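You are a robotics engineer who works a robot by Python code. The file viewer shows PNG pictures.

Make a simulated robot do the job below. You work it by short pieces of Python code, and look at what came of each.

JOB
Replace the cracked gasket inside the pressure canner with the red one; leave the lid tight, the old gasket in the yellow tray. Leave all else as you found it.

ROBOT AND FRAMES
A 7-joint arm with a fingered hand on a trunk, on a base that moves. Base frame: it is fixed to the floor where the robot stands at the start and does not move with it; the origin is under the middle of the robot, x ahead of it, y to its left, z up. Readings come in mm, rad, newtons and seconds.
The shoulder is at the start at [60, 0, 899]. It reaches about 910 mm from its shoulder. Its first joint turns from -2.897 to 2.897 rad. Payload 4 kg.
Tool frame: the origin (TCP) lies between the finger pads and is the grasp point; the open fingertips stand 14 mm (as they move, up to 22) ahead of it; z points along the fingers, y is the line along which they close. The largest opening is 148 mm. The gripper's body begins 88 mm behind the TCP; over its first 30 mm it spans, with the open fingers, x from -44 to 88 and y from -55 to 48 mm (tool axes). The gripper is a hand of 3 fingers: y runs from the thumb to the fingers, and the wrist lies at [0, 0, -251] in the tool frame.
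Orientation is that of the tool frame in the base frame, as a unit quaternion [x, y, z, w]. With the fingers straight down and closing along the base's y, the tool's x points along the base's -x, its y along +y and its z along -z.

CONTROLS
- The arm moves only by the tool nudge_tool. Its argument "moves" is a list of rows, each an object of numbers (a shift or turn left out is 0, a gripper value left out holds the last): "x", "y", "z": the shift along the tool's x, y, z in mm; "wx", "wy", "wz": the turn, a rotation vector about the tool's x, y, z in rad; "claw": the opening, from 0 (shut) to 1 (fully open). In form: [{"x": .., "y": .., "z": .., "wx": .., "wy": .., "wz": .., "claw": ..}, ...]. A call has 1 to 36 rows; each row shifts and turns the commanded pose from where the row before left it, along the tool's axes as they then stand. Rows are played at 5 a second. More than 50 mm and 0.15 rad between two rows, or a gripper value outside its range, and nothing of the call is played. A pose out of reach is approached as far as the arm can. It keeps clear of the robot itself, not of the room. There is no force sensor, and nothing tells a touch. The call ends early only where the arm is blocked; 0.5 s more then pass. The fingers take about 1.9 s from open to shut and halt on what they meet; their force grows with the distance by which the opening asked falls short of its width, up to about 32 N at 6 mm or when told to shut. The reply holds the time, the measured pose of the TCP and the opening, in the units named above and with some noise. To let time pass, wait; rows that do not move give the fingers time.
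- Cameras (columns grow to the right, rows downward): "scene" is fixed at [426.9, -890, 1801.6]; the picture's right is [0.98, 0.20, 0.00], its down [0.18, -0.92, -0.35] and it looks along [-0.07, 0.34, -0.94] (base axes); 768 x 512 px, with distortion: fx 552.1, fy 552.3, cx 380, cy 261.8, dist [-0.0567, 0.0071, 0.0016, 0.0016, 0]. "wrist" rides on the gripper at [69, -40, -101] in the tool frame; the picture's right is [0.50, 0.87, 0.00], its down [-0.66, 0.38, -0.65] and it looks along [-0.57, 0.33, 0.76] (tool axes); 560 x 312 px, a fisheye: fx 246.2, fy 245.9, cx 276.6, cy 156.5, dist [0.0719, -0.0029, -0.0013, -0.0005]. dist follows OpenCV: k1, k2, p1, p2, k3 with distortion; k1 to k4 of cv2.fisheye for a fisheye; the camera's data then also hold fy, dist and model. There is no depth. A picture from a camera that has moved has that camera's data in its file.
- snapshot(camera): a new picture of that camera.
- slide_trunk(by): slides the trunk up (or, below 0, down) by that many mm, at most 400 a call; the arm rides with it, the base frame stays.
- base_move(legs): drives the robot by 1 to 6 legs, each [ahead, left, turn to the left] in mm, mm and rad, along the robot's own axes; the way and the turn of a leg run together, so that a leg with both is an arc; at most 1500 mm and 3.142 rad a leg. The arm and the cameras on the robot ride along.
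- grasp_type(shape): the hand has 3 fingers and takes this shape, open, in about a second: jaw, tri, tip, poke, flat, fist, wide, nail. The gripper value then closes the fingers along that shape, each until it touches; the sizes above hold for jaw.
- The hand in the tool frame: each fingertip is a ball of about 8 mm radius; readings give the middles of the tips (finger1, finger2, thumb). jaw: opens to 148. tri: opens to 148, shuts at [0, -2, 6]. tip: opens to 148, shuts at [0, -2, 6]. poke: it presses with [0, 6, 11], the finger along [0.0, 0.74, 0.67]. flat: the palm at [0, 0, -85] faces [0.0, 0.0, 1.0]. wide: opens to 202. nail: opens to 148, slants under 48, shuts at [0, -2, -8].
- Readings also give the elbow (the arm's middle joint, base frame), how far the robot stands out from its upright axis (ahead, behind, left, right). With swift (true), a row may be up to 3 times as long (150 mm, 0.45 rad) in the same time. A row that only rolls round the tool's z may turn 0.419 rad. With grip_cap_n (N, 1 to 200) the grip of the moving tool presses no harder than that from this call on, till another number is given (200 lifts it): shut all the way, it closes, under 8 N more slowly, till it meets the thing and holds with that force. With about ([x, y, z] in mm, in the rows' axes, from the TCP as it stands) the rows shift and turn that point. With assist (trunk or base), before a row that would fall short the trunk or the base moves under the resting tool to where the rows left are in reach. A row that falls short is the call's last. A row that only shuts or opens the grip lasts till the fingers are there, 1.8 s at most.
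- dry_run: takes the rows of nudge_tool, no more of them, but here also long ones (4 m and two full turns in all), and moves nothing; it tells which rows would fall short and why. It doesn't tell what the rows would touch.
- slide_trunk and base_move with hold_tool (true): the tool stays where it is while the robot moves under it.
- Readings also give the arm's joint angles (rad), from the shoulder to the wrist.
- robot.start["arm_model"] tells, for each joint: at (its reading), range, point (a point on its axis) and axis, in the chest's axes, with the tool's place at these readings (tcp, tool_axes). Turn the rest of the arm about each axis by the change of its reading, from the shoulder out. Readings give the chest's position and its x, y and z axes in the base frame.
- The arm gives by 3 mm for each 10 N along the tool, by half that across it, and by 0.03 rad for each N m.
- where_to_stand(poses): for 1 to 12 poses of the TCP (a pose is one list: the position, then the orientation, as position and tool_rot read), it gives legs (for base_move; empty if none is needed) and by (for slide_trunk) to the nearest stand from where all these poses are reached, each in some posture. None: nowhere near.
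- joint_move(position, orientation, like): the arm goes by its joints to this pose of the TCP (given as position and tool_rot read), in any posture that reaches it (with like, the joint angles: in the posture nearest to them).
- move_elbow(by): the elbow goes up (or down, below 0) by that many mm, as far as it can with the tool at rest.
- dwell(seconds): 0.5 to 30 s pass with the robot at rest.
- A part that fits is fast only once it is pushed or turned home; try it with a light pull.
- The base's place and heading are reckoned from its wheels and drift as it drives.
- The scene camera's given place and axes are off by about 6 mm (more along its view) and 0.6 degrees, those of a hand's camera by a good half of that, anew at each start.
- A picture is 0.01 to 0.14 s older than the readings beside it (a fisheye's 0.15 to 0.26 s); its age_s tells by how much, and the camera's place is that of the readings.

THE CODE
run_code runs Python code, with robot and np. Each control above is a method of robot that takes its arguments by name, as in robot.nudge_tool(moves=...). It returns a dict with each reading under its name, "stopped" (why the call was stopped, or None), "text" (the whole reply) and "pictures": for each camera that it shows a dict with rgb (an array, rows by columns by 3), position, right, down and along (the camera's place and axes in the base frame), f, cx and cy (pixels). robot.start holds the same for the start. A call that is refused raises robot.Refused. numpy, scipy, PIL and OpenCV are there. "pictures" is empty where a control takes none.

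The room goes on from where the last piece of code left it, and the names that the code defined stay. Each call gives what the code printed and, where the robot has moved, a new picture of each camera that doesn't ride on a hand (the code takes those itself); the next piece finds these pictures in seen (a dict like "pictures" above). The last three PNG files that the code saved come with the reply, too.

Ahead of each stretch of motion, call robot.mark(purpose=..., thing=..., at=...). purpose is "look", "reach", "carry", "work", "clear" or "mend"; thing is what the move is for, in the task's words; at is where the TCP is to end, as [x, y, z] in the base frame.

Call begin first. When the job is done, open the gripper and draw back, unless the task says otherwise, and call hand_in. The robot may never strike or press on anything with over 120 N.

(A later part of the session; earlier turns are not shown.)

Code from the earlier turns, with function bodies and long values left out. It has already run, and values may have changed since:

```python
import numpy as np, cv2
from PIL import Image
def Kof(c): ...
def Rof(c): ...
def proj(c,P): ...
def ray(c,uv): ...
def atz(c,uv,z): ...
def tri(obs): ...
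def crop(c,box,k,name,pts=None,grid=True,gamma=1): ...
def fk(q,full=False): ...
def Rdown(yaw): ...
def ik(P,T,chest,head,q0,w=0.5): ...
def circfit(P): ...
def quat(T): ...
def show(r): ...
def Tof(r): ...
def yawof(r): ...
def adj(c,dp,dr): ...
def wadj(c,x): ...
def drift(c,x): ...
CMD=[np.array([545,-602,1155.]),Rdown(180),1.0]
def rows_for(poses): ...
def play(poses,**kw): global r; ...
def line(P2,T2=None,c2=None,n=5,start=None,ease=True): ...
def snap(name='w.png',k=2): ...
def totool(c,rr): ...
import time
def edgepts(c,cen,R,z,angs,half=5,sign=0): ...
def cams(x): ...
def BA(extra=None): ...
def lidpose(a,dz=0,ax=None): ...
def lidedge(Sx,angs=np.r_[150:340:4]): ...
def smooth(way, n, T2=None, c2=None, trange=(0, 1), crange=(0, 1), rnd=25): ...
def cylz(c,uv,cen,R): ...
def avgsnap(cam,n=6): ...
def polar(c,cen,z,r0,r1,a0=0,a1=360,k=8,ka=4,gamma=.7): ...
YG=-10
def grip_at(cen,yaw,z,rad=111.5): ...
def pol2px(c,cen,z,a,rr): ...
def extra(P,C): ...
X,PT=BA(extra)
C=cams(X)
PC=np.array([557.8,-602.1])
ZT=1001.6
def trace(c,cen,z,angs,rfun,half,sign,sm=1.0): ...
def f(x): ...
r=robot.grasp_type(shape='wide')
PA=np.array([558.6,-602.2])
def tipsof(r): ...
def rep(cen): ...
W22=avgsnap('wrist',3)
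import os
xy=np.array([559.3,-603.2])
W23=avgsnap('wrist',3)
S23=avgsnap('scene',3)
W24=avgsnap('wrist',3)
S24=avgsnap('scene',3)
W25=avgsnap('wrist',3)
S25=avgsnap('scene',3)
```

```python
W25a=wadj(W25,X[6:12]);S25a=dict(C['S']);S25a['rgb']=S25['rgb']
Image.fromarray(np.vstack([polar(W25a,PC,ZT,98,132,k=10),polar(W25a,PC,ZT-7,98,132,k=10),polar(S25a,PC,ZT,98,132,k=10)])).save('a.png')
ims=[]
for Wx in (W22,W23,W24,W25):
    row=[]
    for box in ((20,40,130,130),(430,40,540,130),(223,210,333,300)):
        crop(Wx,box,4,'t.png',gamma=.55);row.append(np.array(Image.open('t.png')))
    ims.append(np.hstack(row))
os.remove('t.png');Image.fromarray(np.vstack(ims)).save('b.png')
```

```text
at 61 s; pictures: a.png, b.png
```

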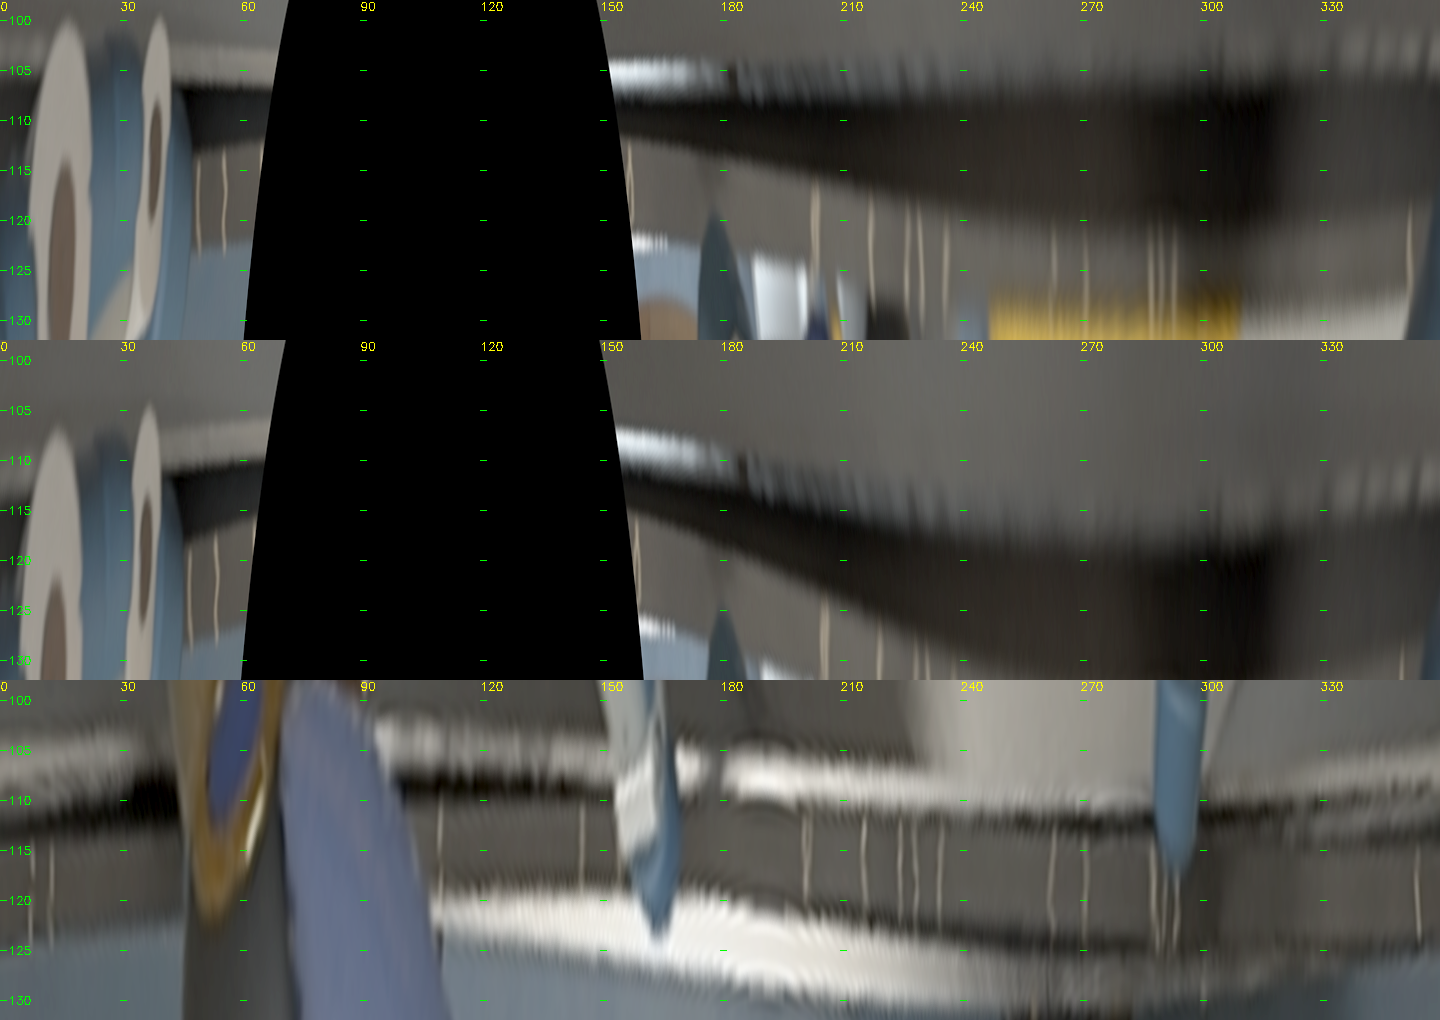

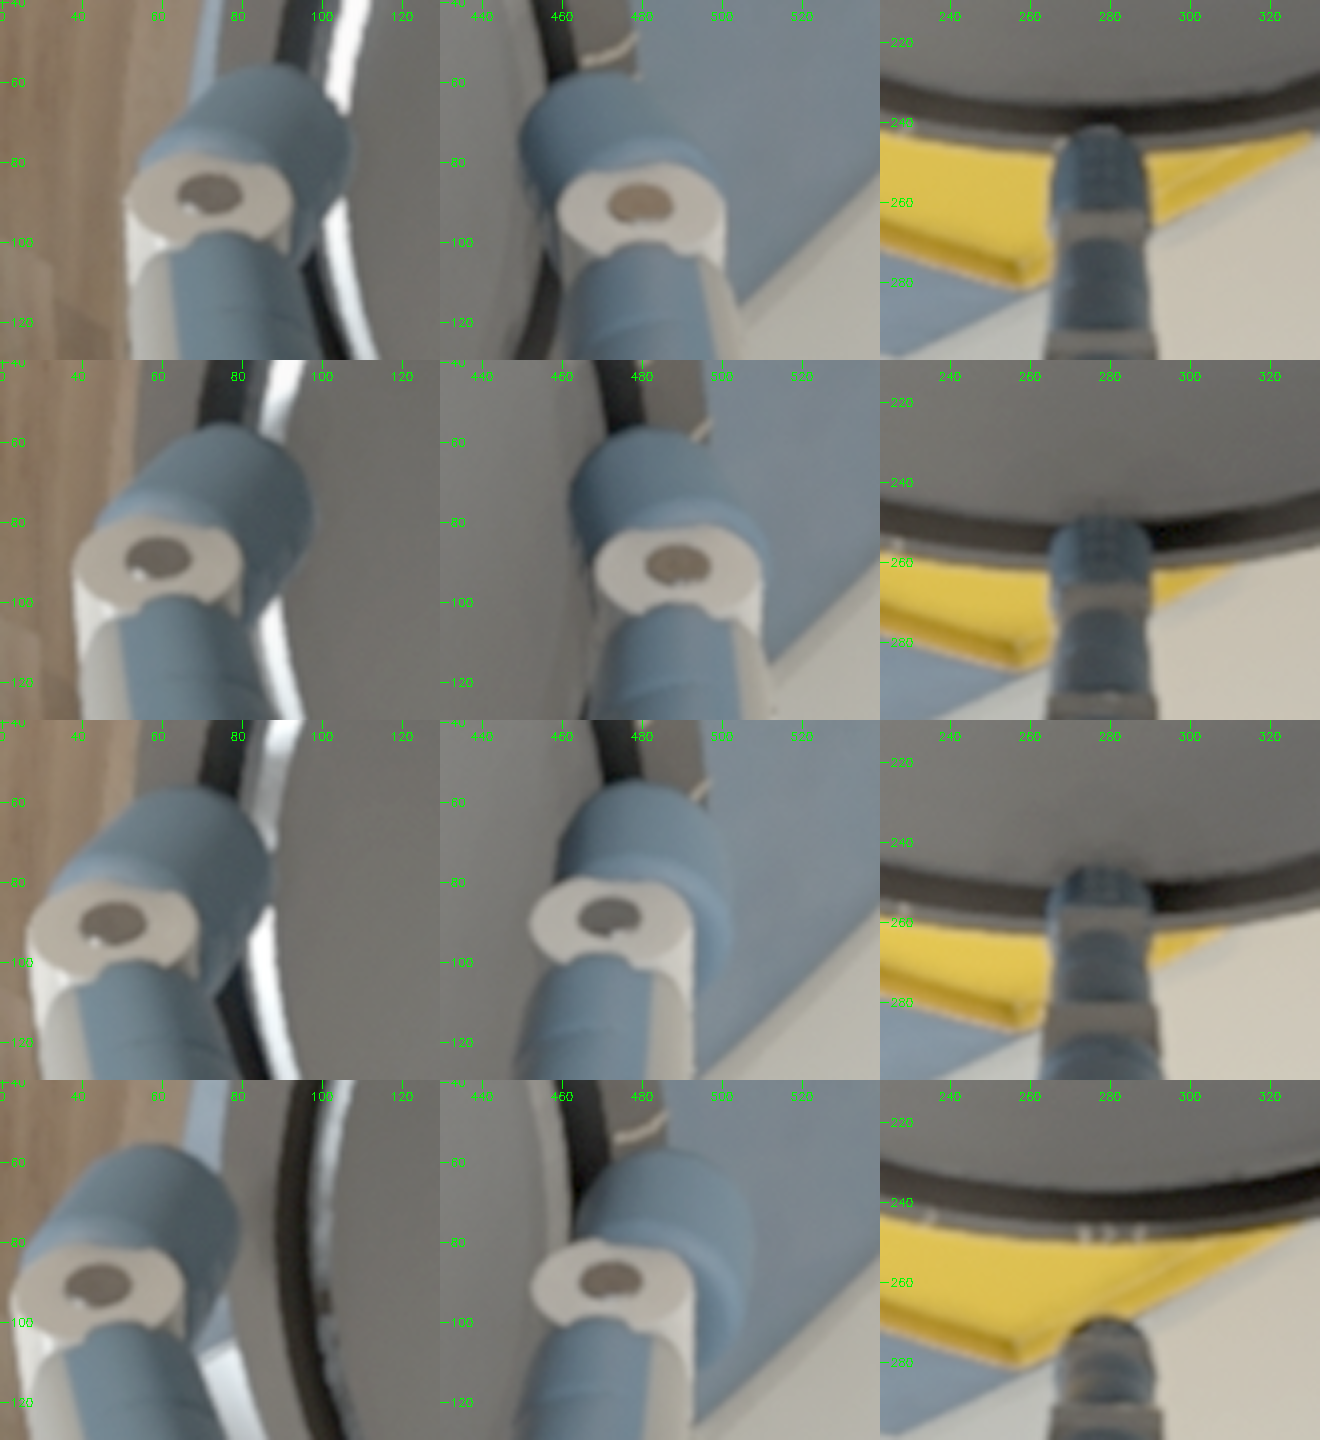

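```python
xy=np.array([560.5,-603.2])
robot.mark(purpose='mend',thing='cracked gasket: grip lower from inside',at=[xy[0],xy[1],997])
play([(np.r_[xy,z],CMD[1],c_) for z,c_ in ((1015,0.875),(1012,0.875),(1007,0.875),(1003,0.875),(1000,0.875),(998,0.875),(997,0.875),(997,None))]);rep(PA);r26=r
W26=avgsnap('wrist',3)
def tipview(Ws,name='b.png',boxes=((20,40,130,130),(430,40,540,130),(223,210,333,300))):
    ims=[]
    for Wx in Ws:
        row=[]
        for box in boxes:
            crop(Wx,box,4,'t.png',gamma=.55);row.append(np.array(Image.open('t.png')))
        ims.append(np.hstack(row))
    os.remove('t.png');Image.fromarray(np.vstack(ims)).save(name)
tipview([W23,W26])
S26=avgsnap('scene',3);crop(S26,(390,185,600,395),5,'a.png',gamma=.7)
```

```text
{'time_s': 63.1, 'position': [559.1, -602.0, 997.4], 'width': 179.8, 'joint angles': [-0.368, 0.634, -0.202, 1.374, 0.129, 1.147, 0.052], 'stopped': None} yaw -9.98 tilt [-0.09 -0.07]
  err [-1.4  1.2  0.4] rot err deg [-0.07  0.09  0.02]
tips tool [[82.2, 49.0, -2.1], [-83.9, 47.6, -4.2], [0.1, -96.4, -3.1]] r [95.7  96.46 96.4 ] 
 z [ 999.31 1001.67 1000.62] rad [96.18 96.44 95.94]
at 63 s; pictures: scene, b.png, a.png
```

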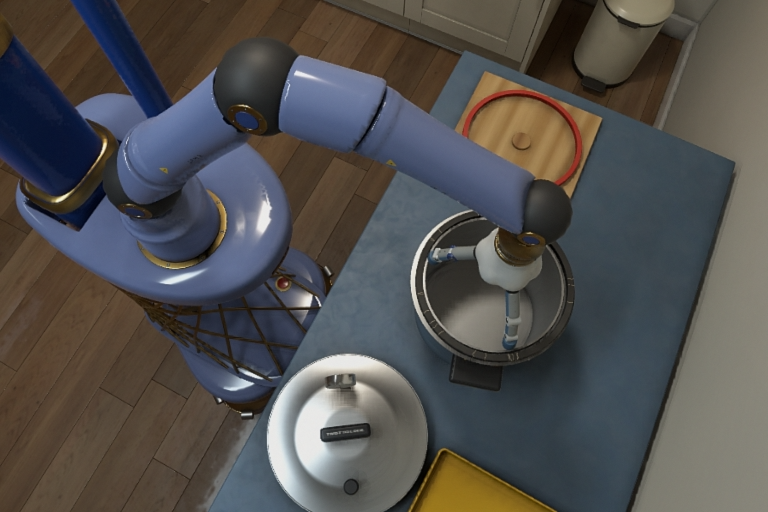

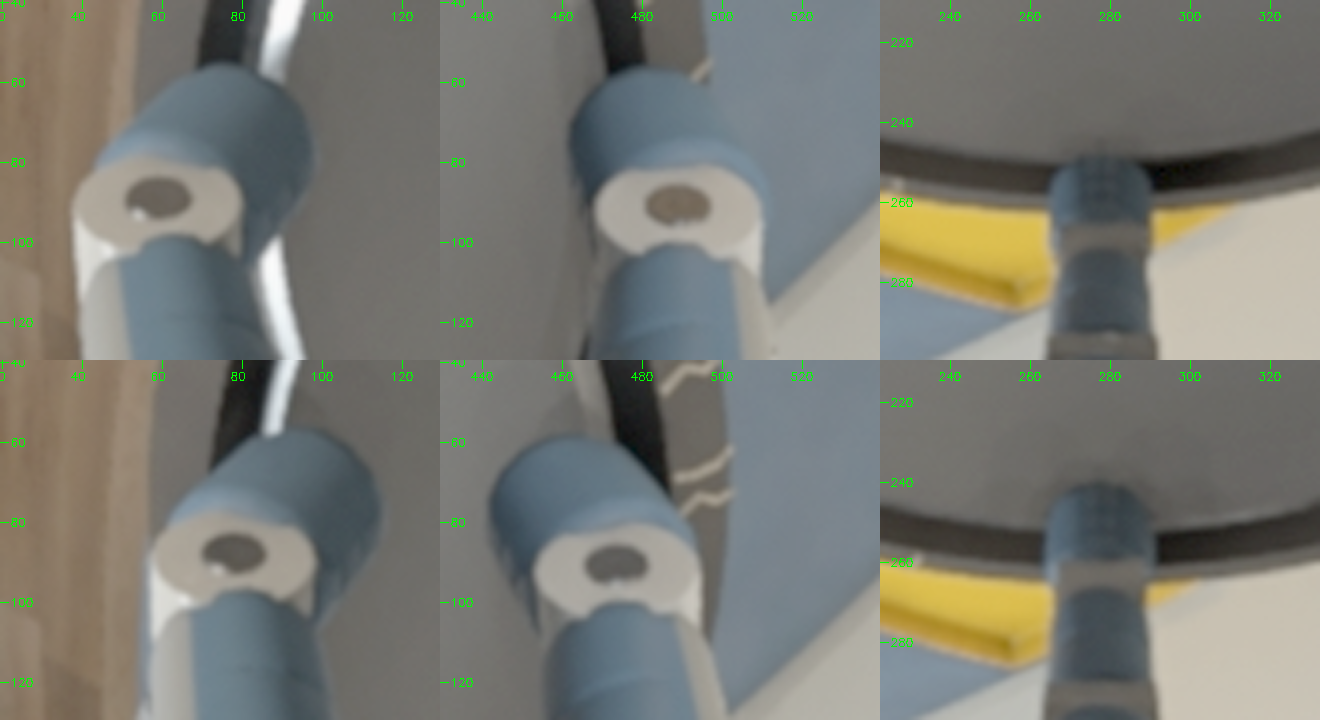

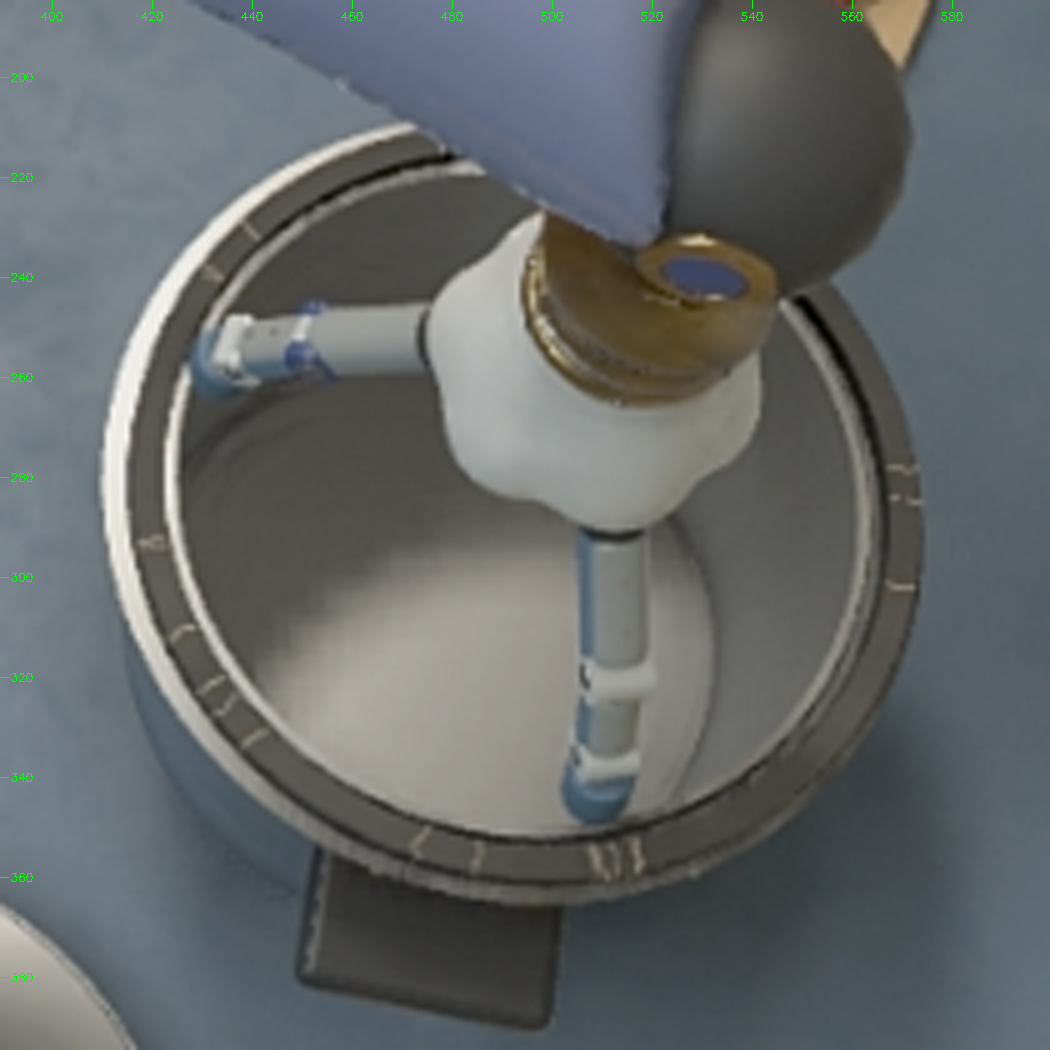

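```python
play([(np.r_[xy,z],CMD[1],c_) for z,c_ in ((996.3,0.895),(995.8,0.915),(995.5,0.935),(995.5,0.955),(995.5,None))]);rep(PA);r27=r
W27=avgsnap('wrist',3);tipview([W23,W26,W27])
S27=avgsnap('scene',3);crop(S27,(390,185,600,395),5,'a.png',gamma=.7)
```

```text
{'time_s': 74.4, 'position': [559.4, -602.2, 997.2], 'width': 168.6, 'joint angles': [-0.37, 0.627, -0.202, 1.388, 0.129, 1.126, 0.052], 'stopped': None} yaw -9.82 tilt [ 0.88 -0.16]
  err [-1.1  1.   1.7] rot err deg [-0.16 -0.88  0.18]
tips tool [[82.9, 47.4, -0.3], [-85.8, 48.6, -0.9], [-0.9, -99.0, -6.7]] r [95.49 98.61 99.  ] 
 z [ 998.23  998.87 1002.35] rad [96.   98.87 98.31]
at 76 s; pictures: scene, b.png, a.png
```

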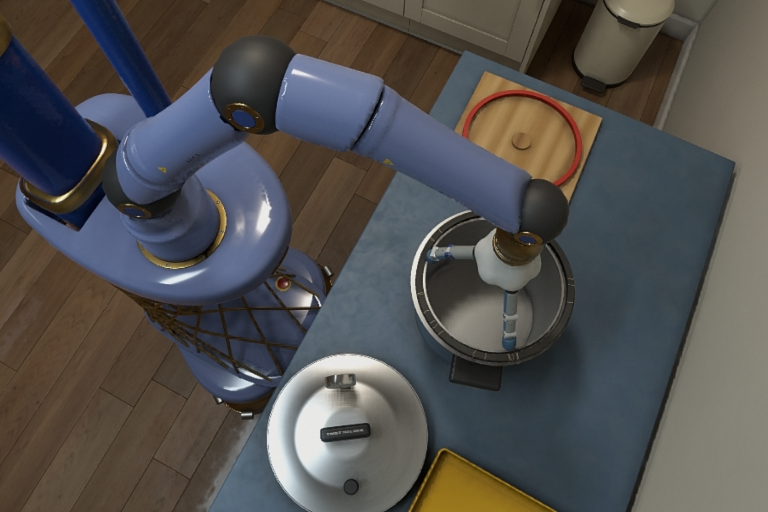

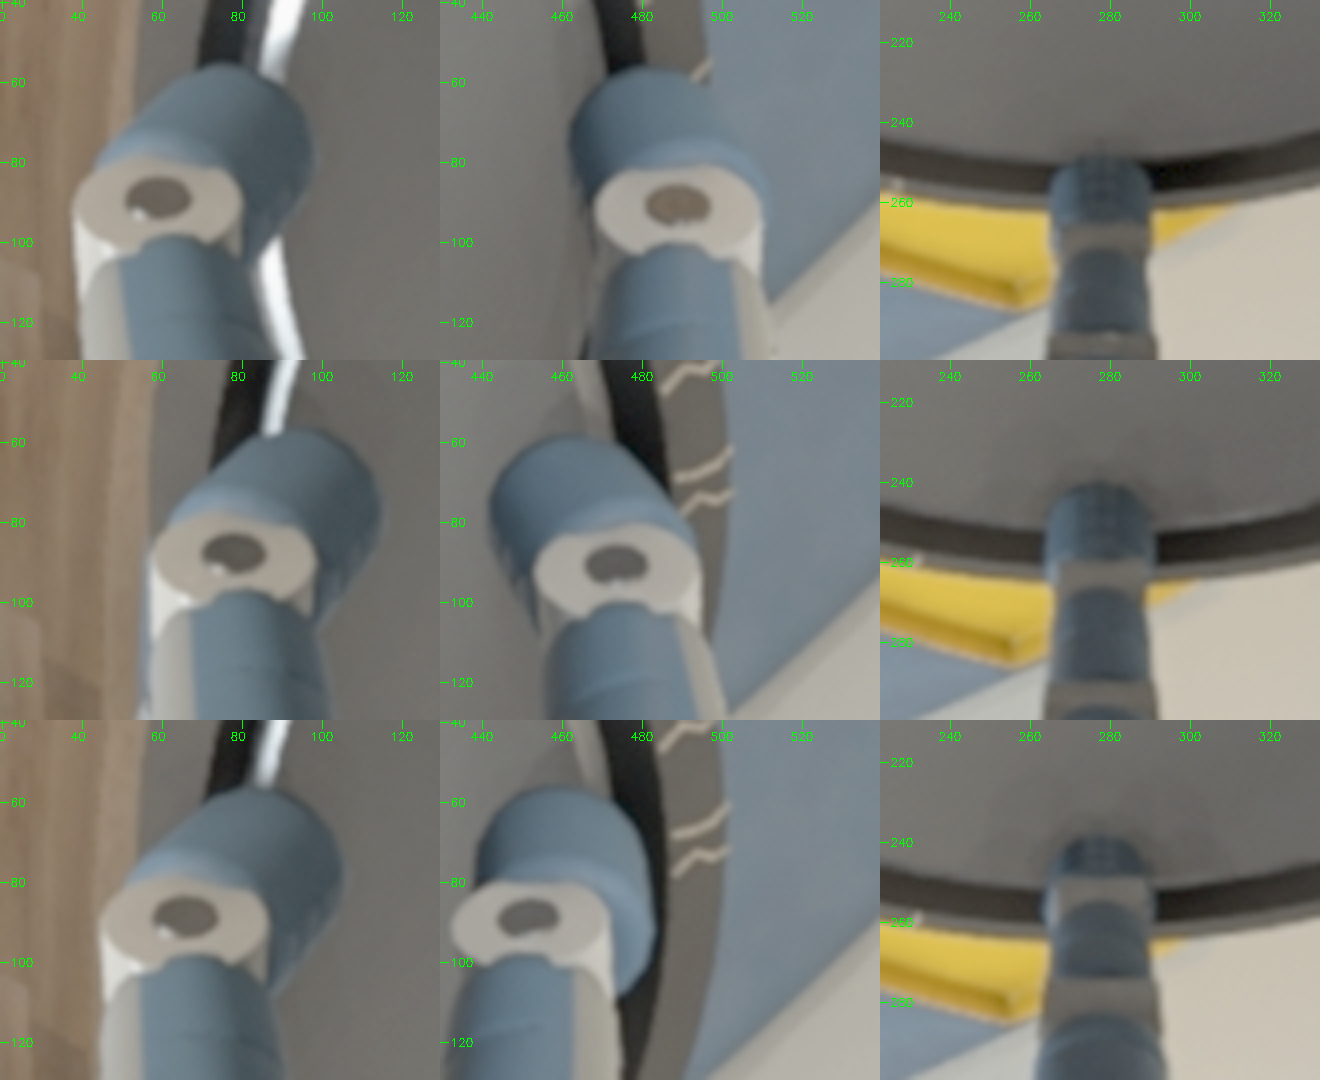

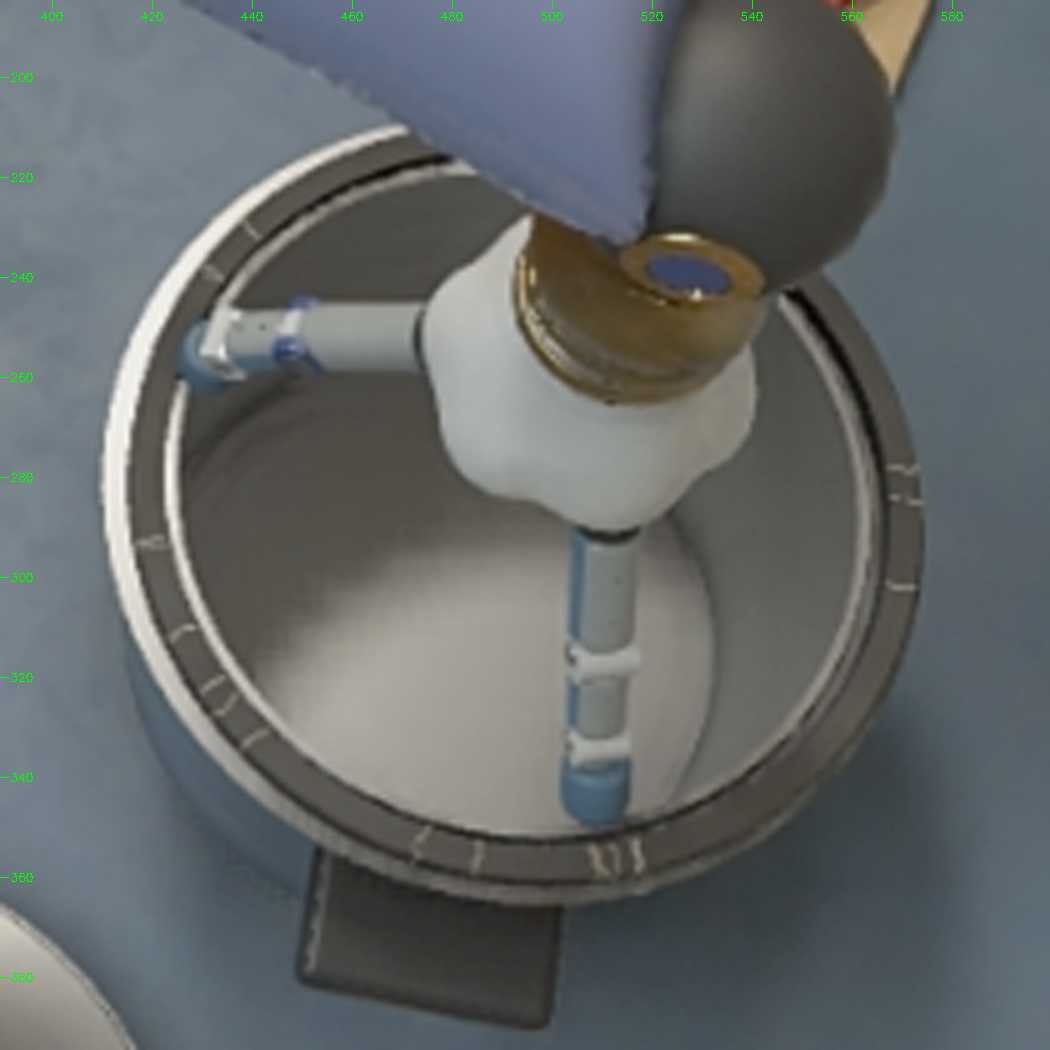

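```python
play([(np.r_[xy,z],CMD[1],None) for z in (996.5,997.5,998.5,999.5,1000.5,1001.5,1002.5,1003,1003)]);rep(PA);r28=r
W28=avgsnap('wrist',2);tipview([W26,W27,W28])
S28=avgsnap('scene',2);crop(S28,(390,185,600,395),5,'a.png',gamma=.7)
```

```text
{'time_s': 80.2, 'position': [557.6, -602.6, 999.0], 'width': 171.9, 'joint angles': [-0.365, 0.642, -0.201, 1.354, 0.129, 1.176, 0.052], 'stopped': None} yaw -9.82 tilt [-1.06  0.01]
  err [-2.9  0.6 -4. ] rot err deg [0.01 1.06 0.18]
tips tool [[84.2, 49.3, -0.6], [-84.9, 50.4, -1.3], [0.4, -105.7, -11.3]] r [ 97.57  98.73 105.7 ] 
 z [ 998.45  999.64 1012.22] rad [ 96.62  98.76 106.39]
at 81 s; pictures: scene, b.png, a.png
```

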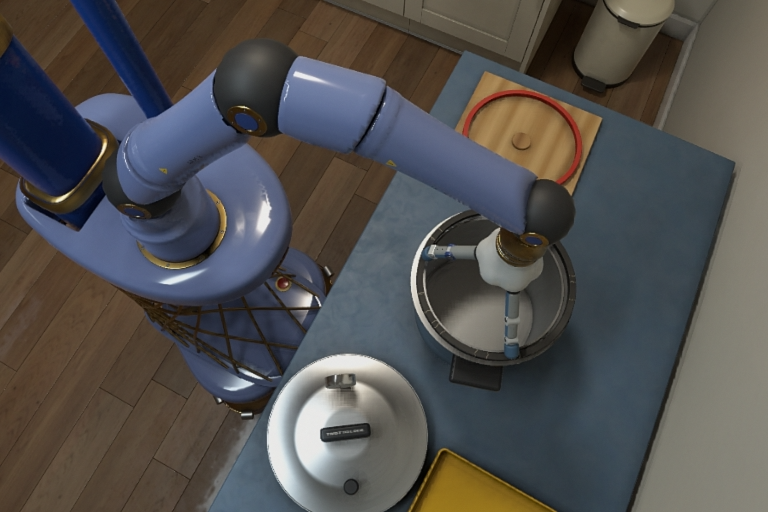

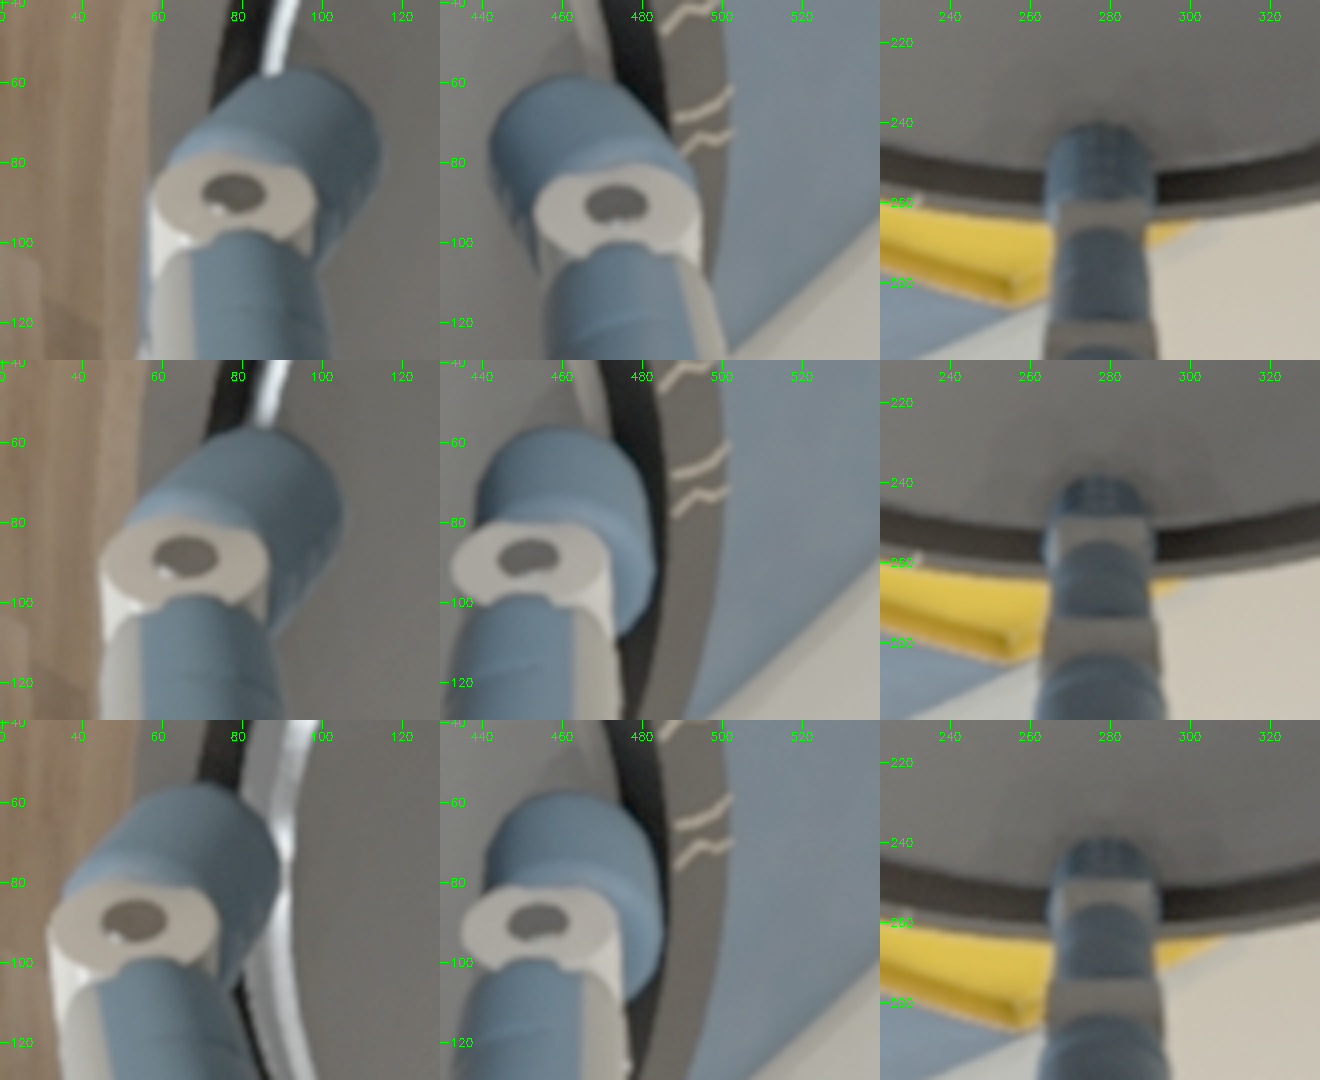

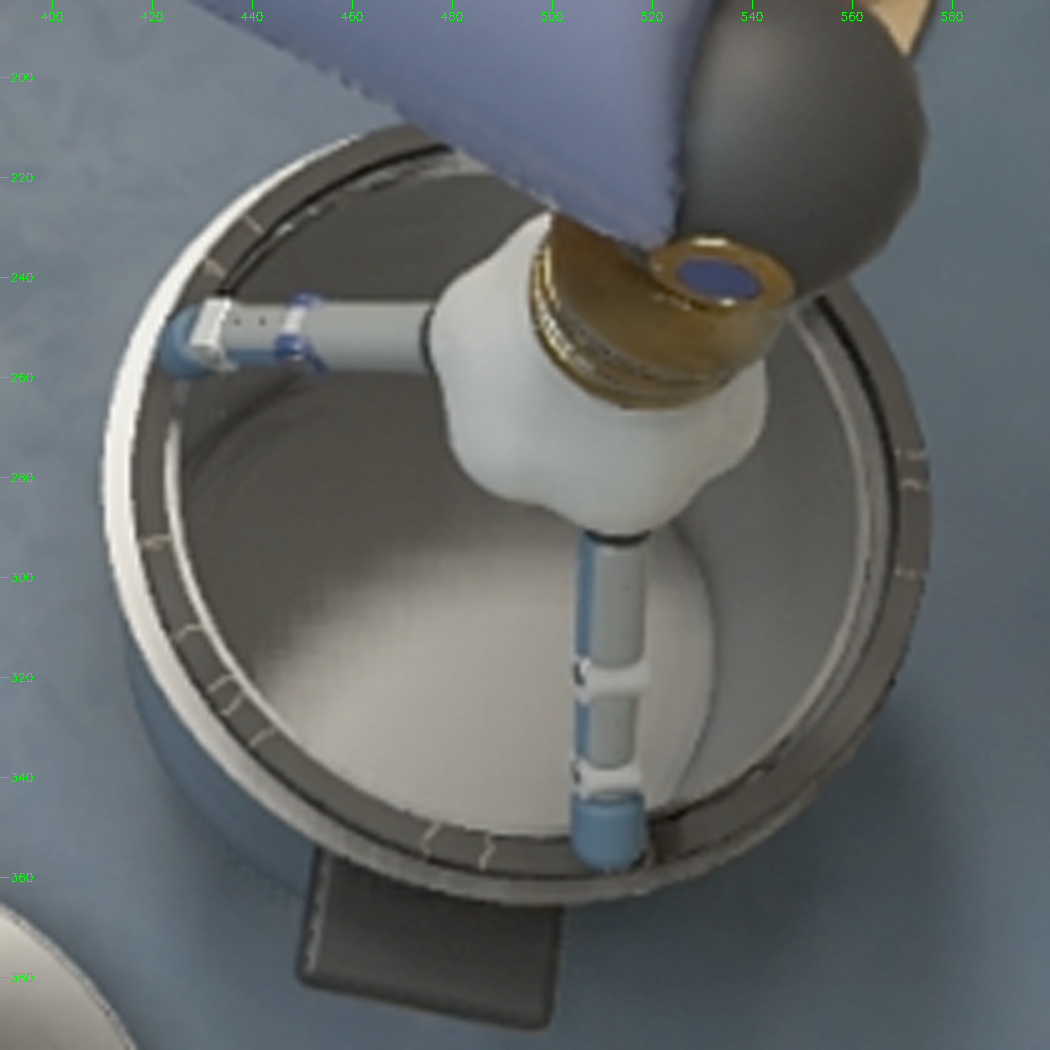

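```python
r=robot.dwell(seconds=0.5);show(r);rep(PA);r29=r
W29=avgsnap('wrist',2);crop(W29,(0,0,560,312),2,'w.png',gamma=.7)
S29=avgsnap('scene',2);crop(S29,(390,185,600,395),5,'a.png',gamma=.7)
W29a=wadj(W29,X[6:12]);S29a=dict(C['S']);S29a['rgb']=S29['rgb']
Image.fromarray(np.vstack([polar(W29a,PC,ZT,98,136,k=10),polar(S29a,PC,ZT,98,136,k=10)])).save('b.png')
```

```text
{'time_s': 81.3, 'position': [560.6, -603.1, 1002.1], 'width': 170.8, 'joint angles': [-0.368, 0.63, -0.202, 1.361, 0.127, 1.162, 0.054], 'stopped': None} yaw -9.82 tilt [-0.09 -0.07]
tips tool [[74.9, 43.8, 3.0], [-77.4, 43.8, 3.3], [0.3, -87.5, -0.4]] r [86.77 88.93 87.5 ] 
 z [ 998.93  998.86 1002.61] rad [87.39 90.47 85.38]
at 82 s; pictures: scene, w.png, a.png, b.png
```

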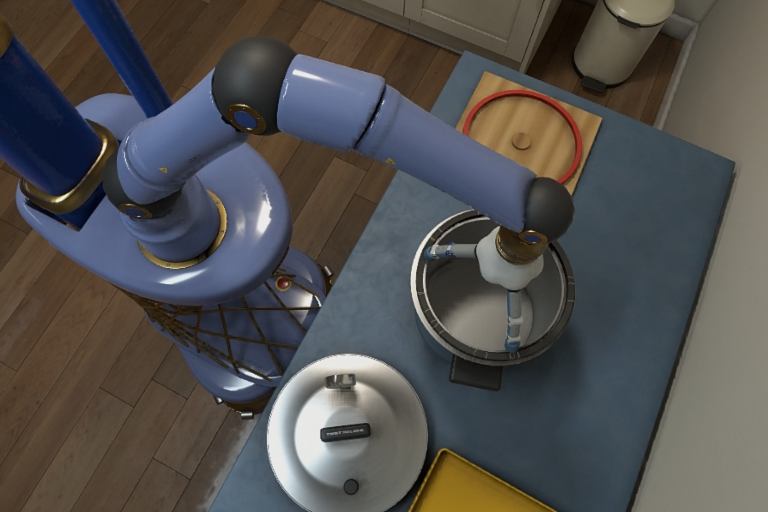

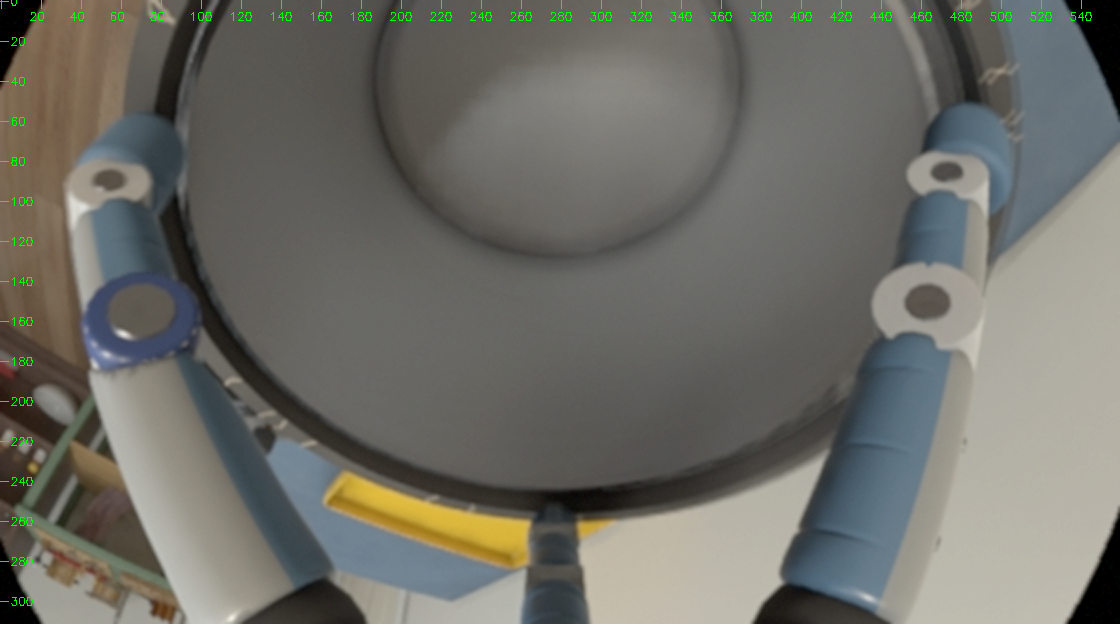

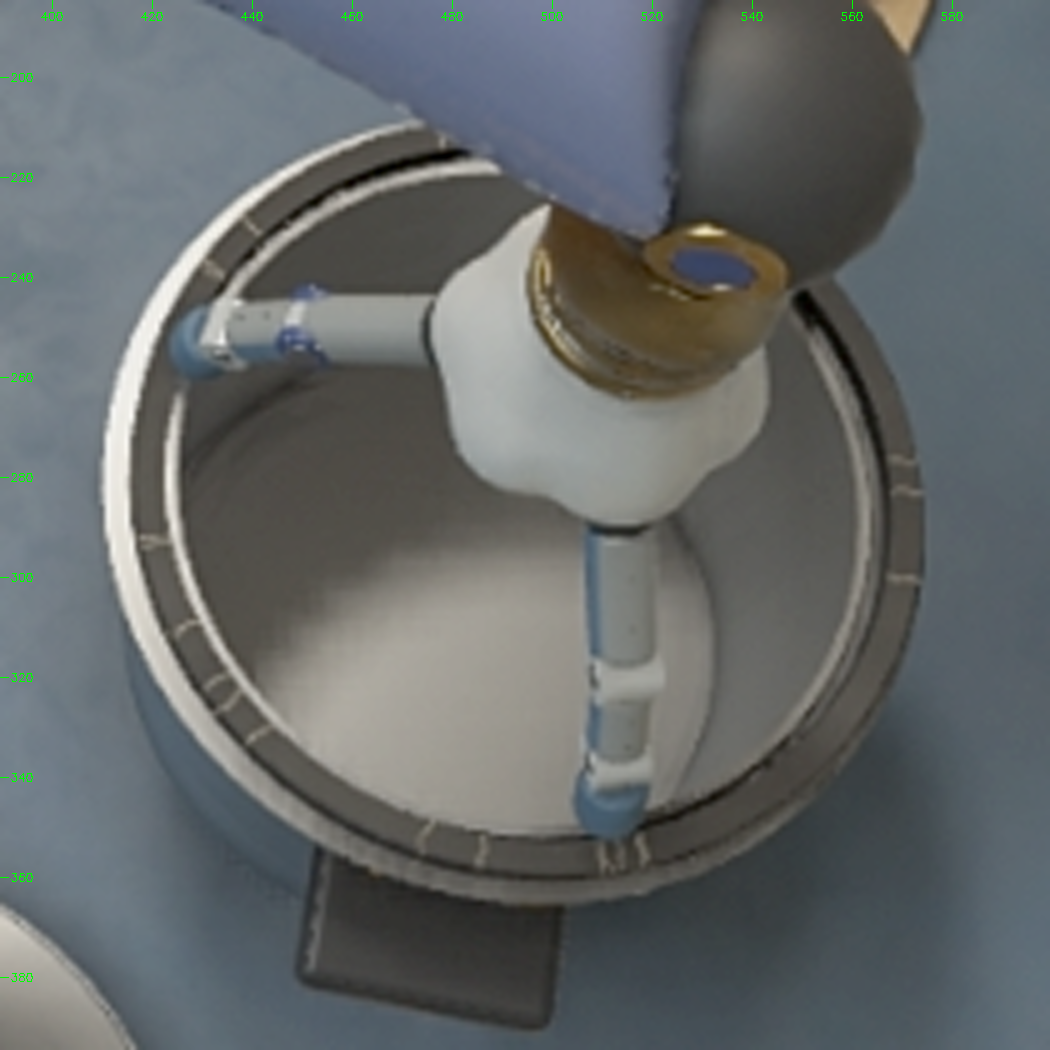

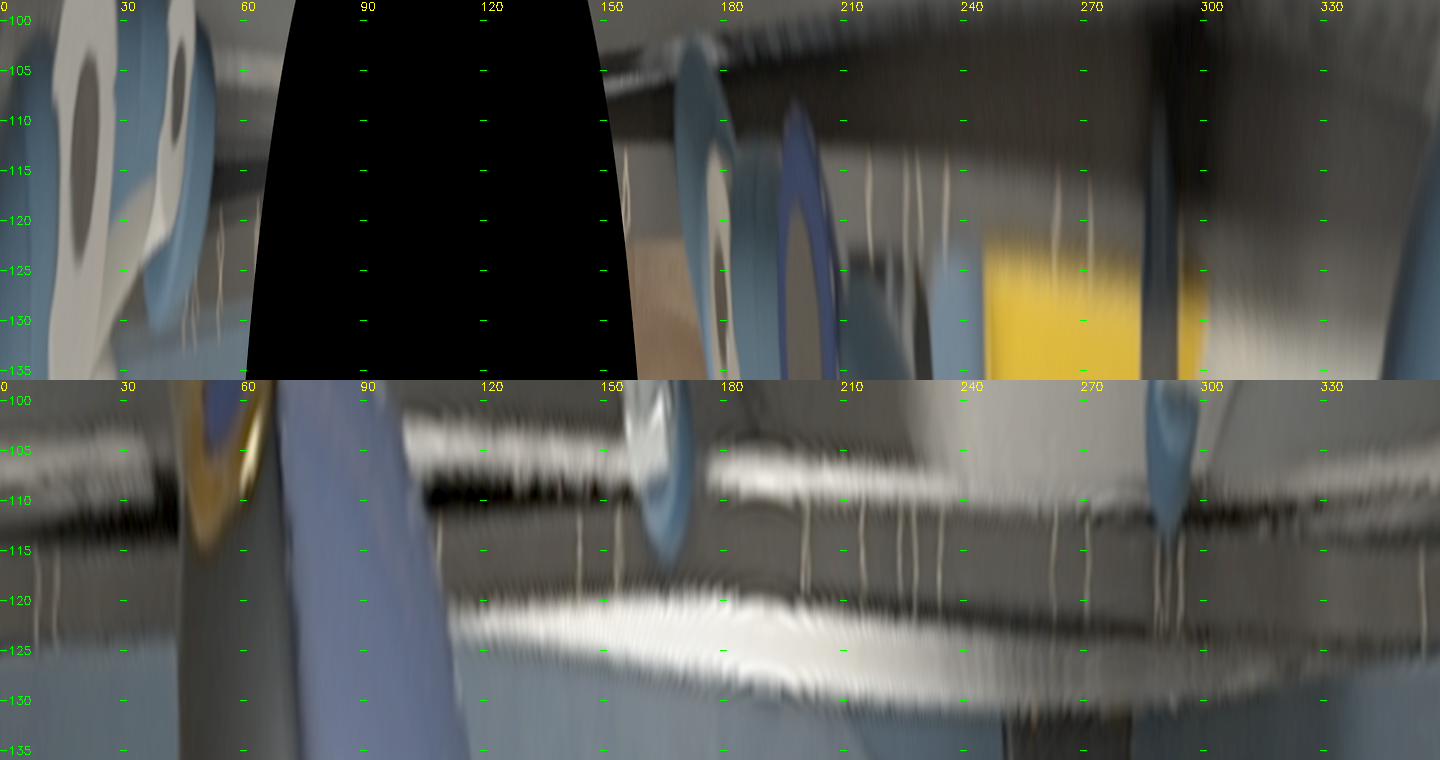

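```python
r=robot.dwell(seconds=0.5);show(r);rep(PA);r30=r
W30=avgsnap('wrist',2);tipview([W26,W30])
S30=avgsnap('scene',2);crop(S30,(390,185,600,395),5,'a.png',gamma=.7)
W30a=wadj(W30,X[6:12]);S30a=dict(C['S']);S30a['rgb']=S30['rgb']
Image.fromarray(np.vstack([polar(W30a,PC,ZT,98,136,k=10),polar(S30a,PC,ZT,98,136,k=10)])).save('c.png')
```

```text
{'time_s': 82.2, 'position': [559.3, -603.6, 1002.1], 'width': 191.3, 'joint angles': [-0.368, 0.628, -0.202, 1.365, 0.127, 1.161, 0.054], 'stopped': None} yaw -9.98 tilt [ 0.07 -0.09]
tips tool [[91.4, 52.3, -8.0], [-89.4, 51.9, -8.1], [0.1, -105.4, -10.1]] r [105.31 103.37 105.4 ] 
 z [1010.06 1010.39 1012.04] rad [104.69 104.91 104.49]
at 82 s; pictures: scene, b.png, a.png, c.png
```

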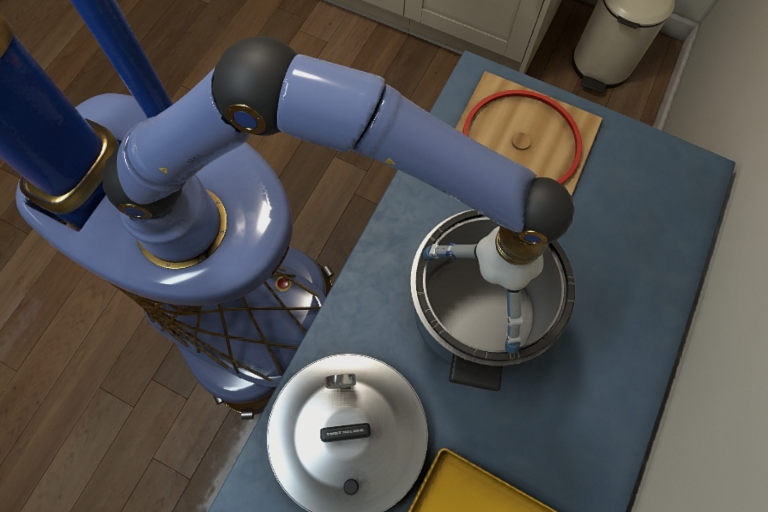

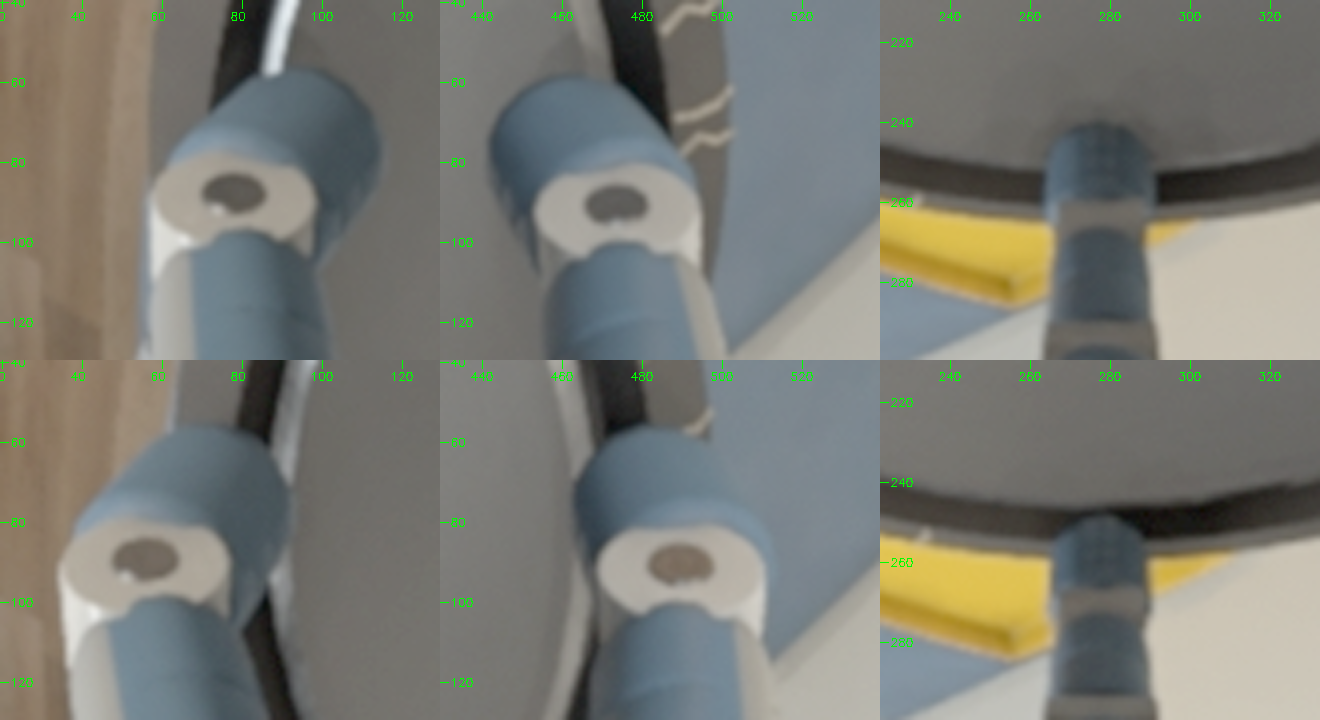

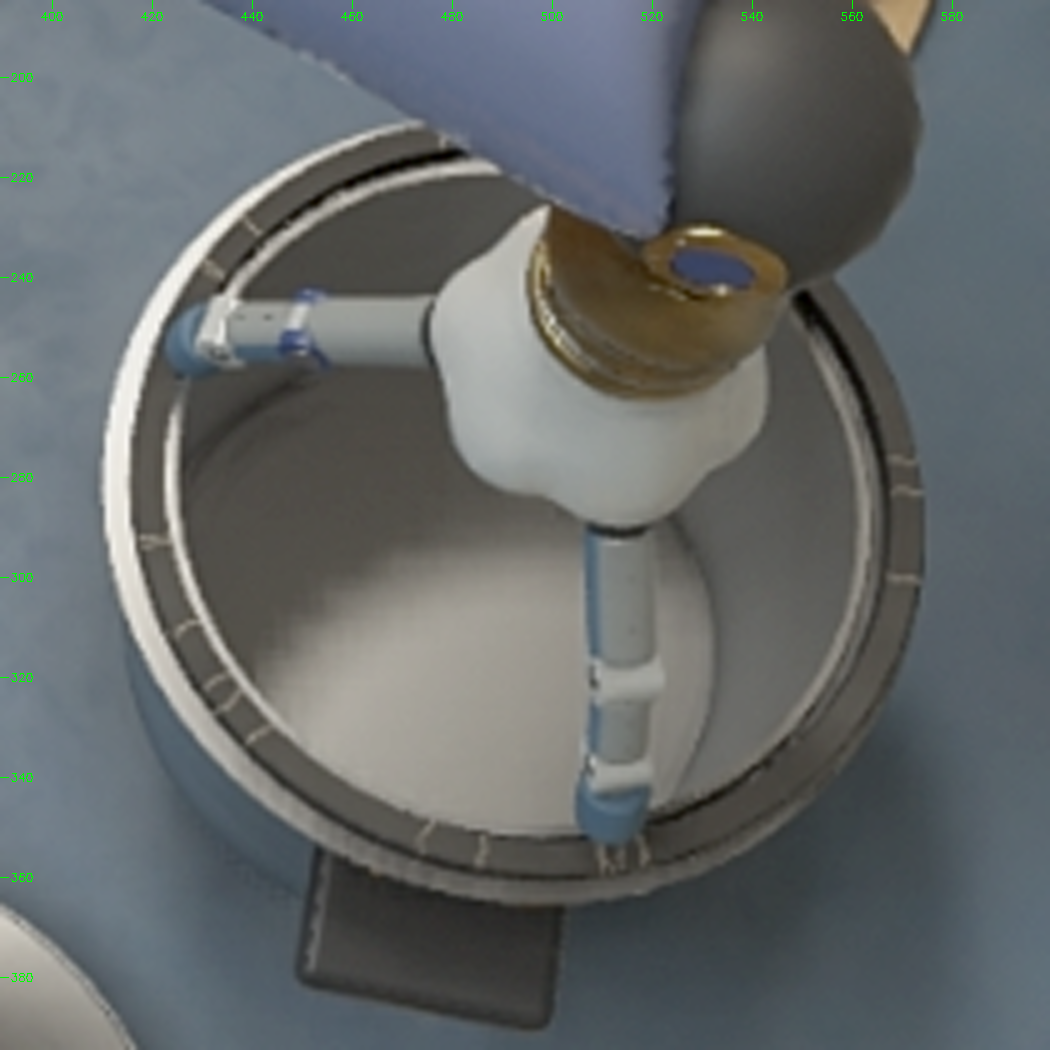

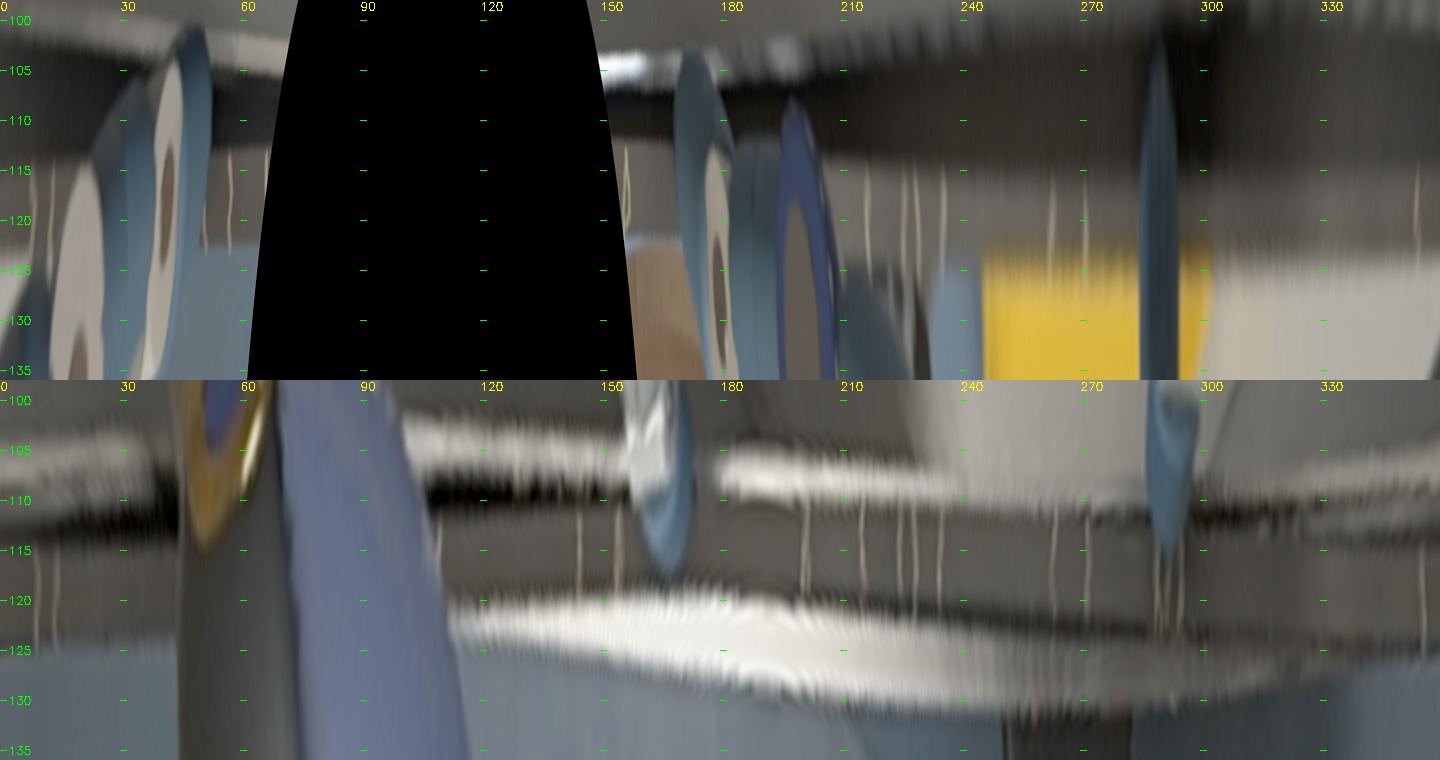

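```python
RC=np.array([561.6,-602.2]);WW=202.
robot.mark(purpose='mend',thing='cracked gasket: pinch its near side',at=grip_at(RC,YG,1012.5,110.5).tolist())
g=grip_at(RC,YG,1024,110.5)
ps=smooth([(556,-602,1035),g+[6,-1,14],g],14,None,36/WW,crange=(0.05,.75),rnd=18)
play(ps+[(g,CMD[1],None)]);rep(RC);r31=r
W31=avgsnap('wrist',3);W31a=wadj(W31,X[6:12]);crop(W31,(0,0,560,312),2,'w.png',gamma=.7)
Image.fromarray(np.vstack([polar(W31a,PC+[3,0],ZT,100,132,k=12)])).save('a.png')
```

```text
{'time_s': 85.7, 'position': [451.8, -582.8, 1023.1], 'width': 36.4, 'joint angles': [-0.445, 0.302, -0.202, 1.813, 0.068, 1.033, 0.117], 'stopped': None} yaw -9.82 tilt [ 0.07 -0.09]
  err [-0.98  0.21 -0.9 ] rot err deg [-0.09 -0.07  0.18]
tips tool [[22.0, 12.6, 5.0], [-20.7, 12.3, 4.5], [0.2, -26.1, 4.8]] r [25.35 24.08 26.1 ] 
 z [1018.09 1018.65 1018.26] rad [101.4  101.25 137.59]
at 86 s; pictures: scene, w.png, a.png
```

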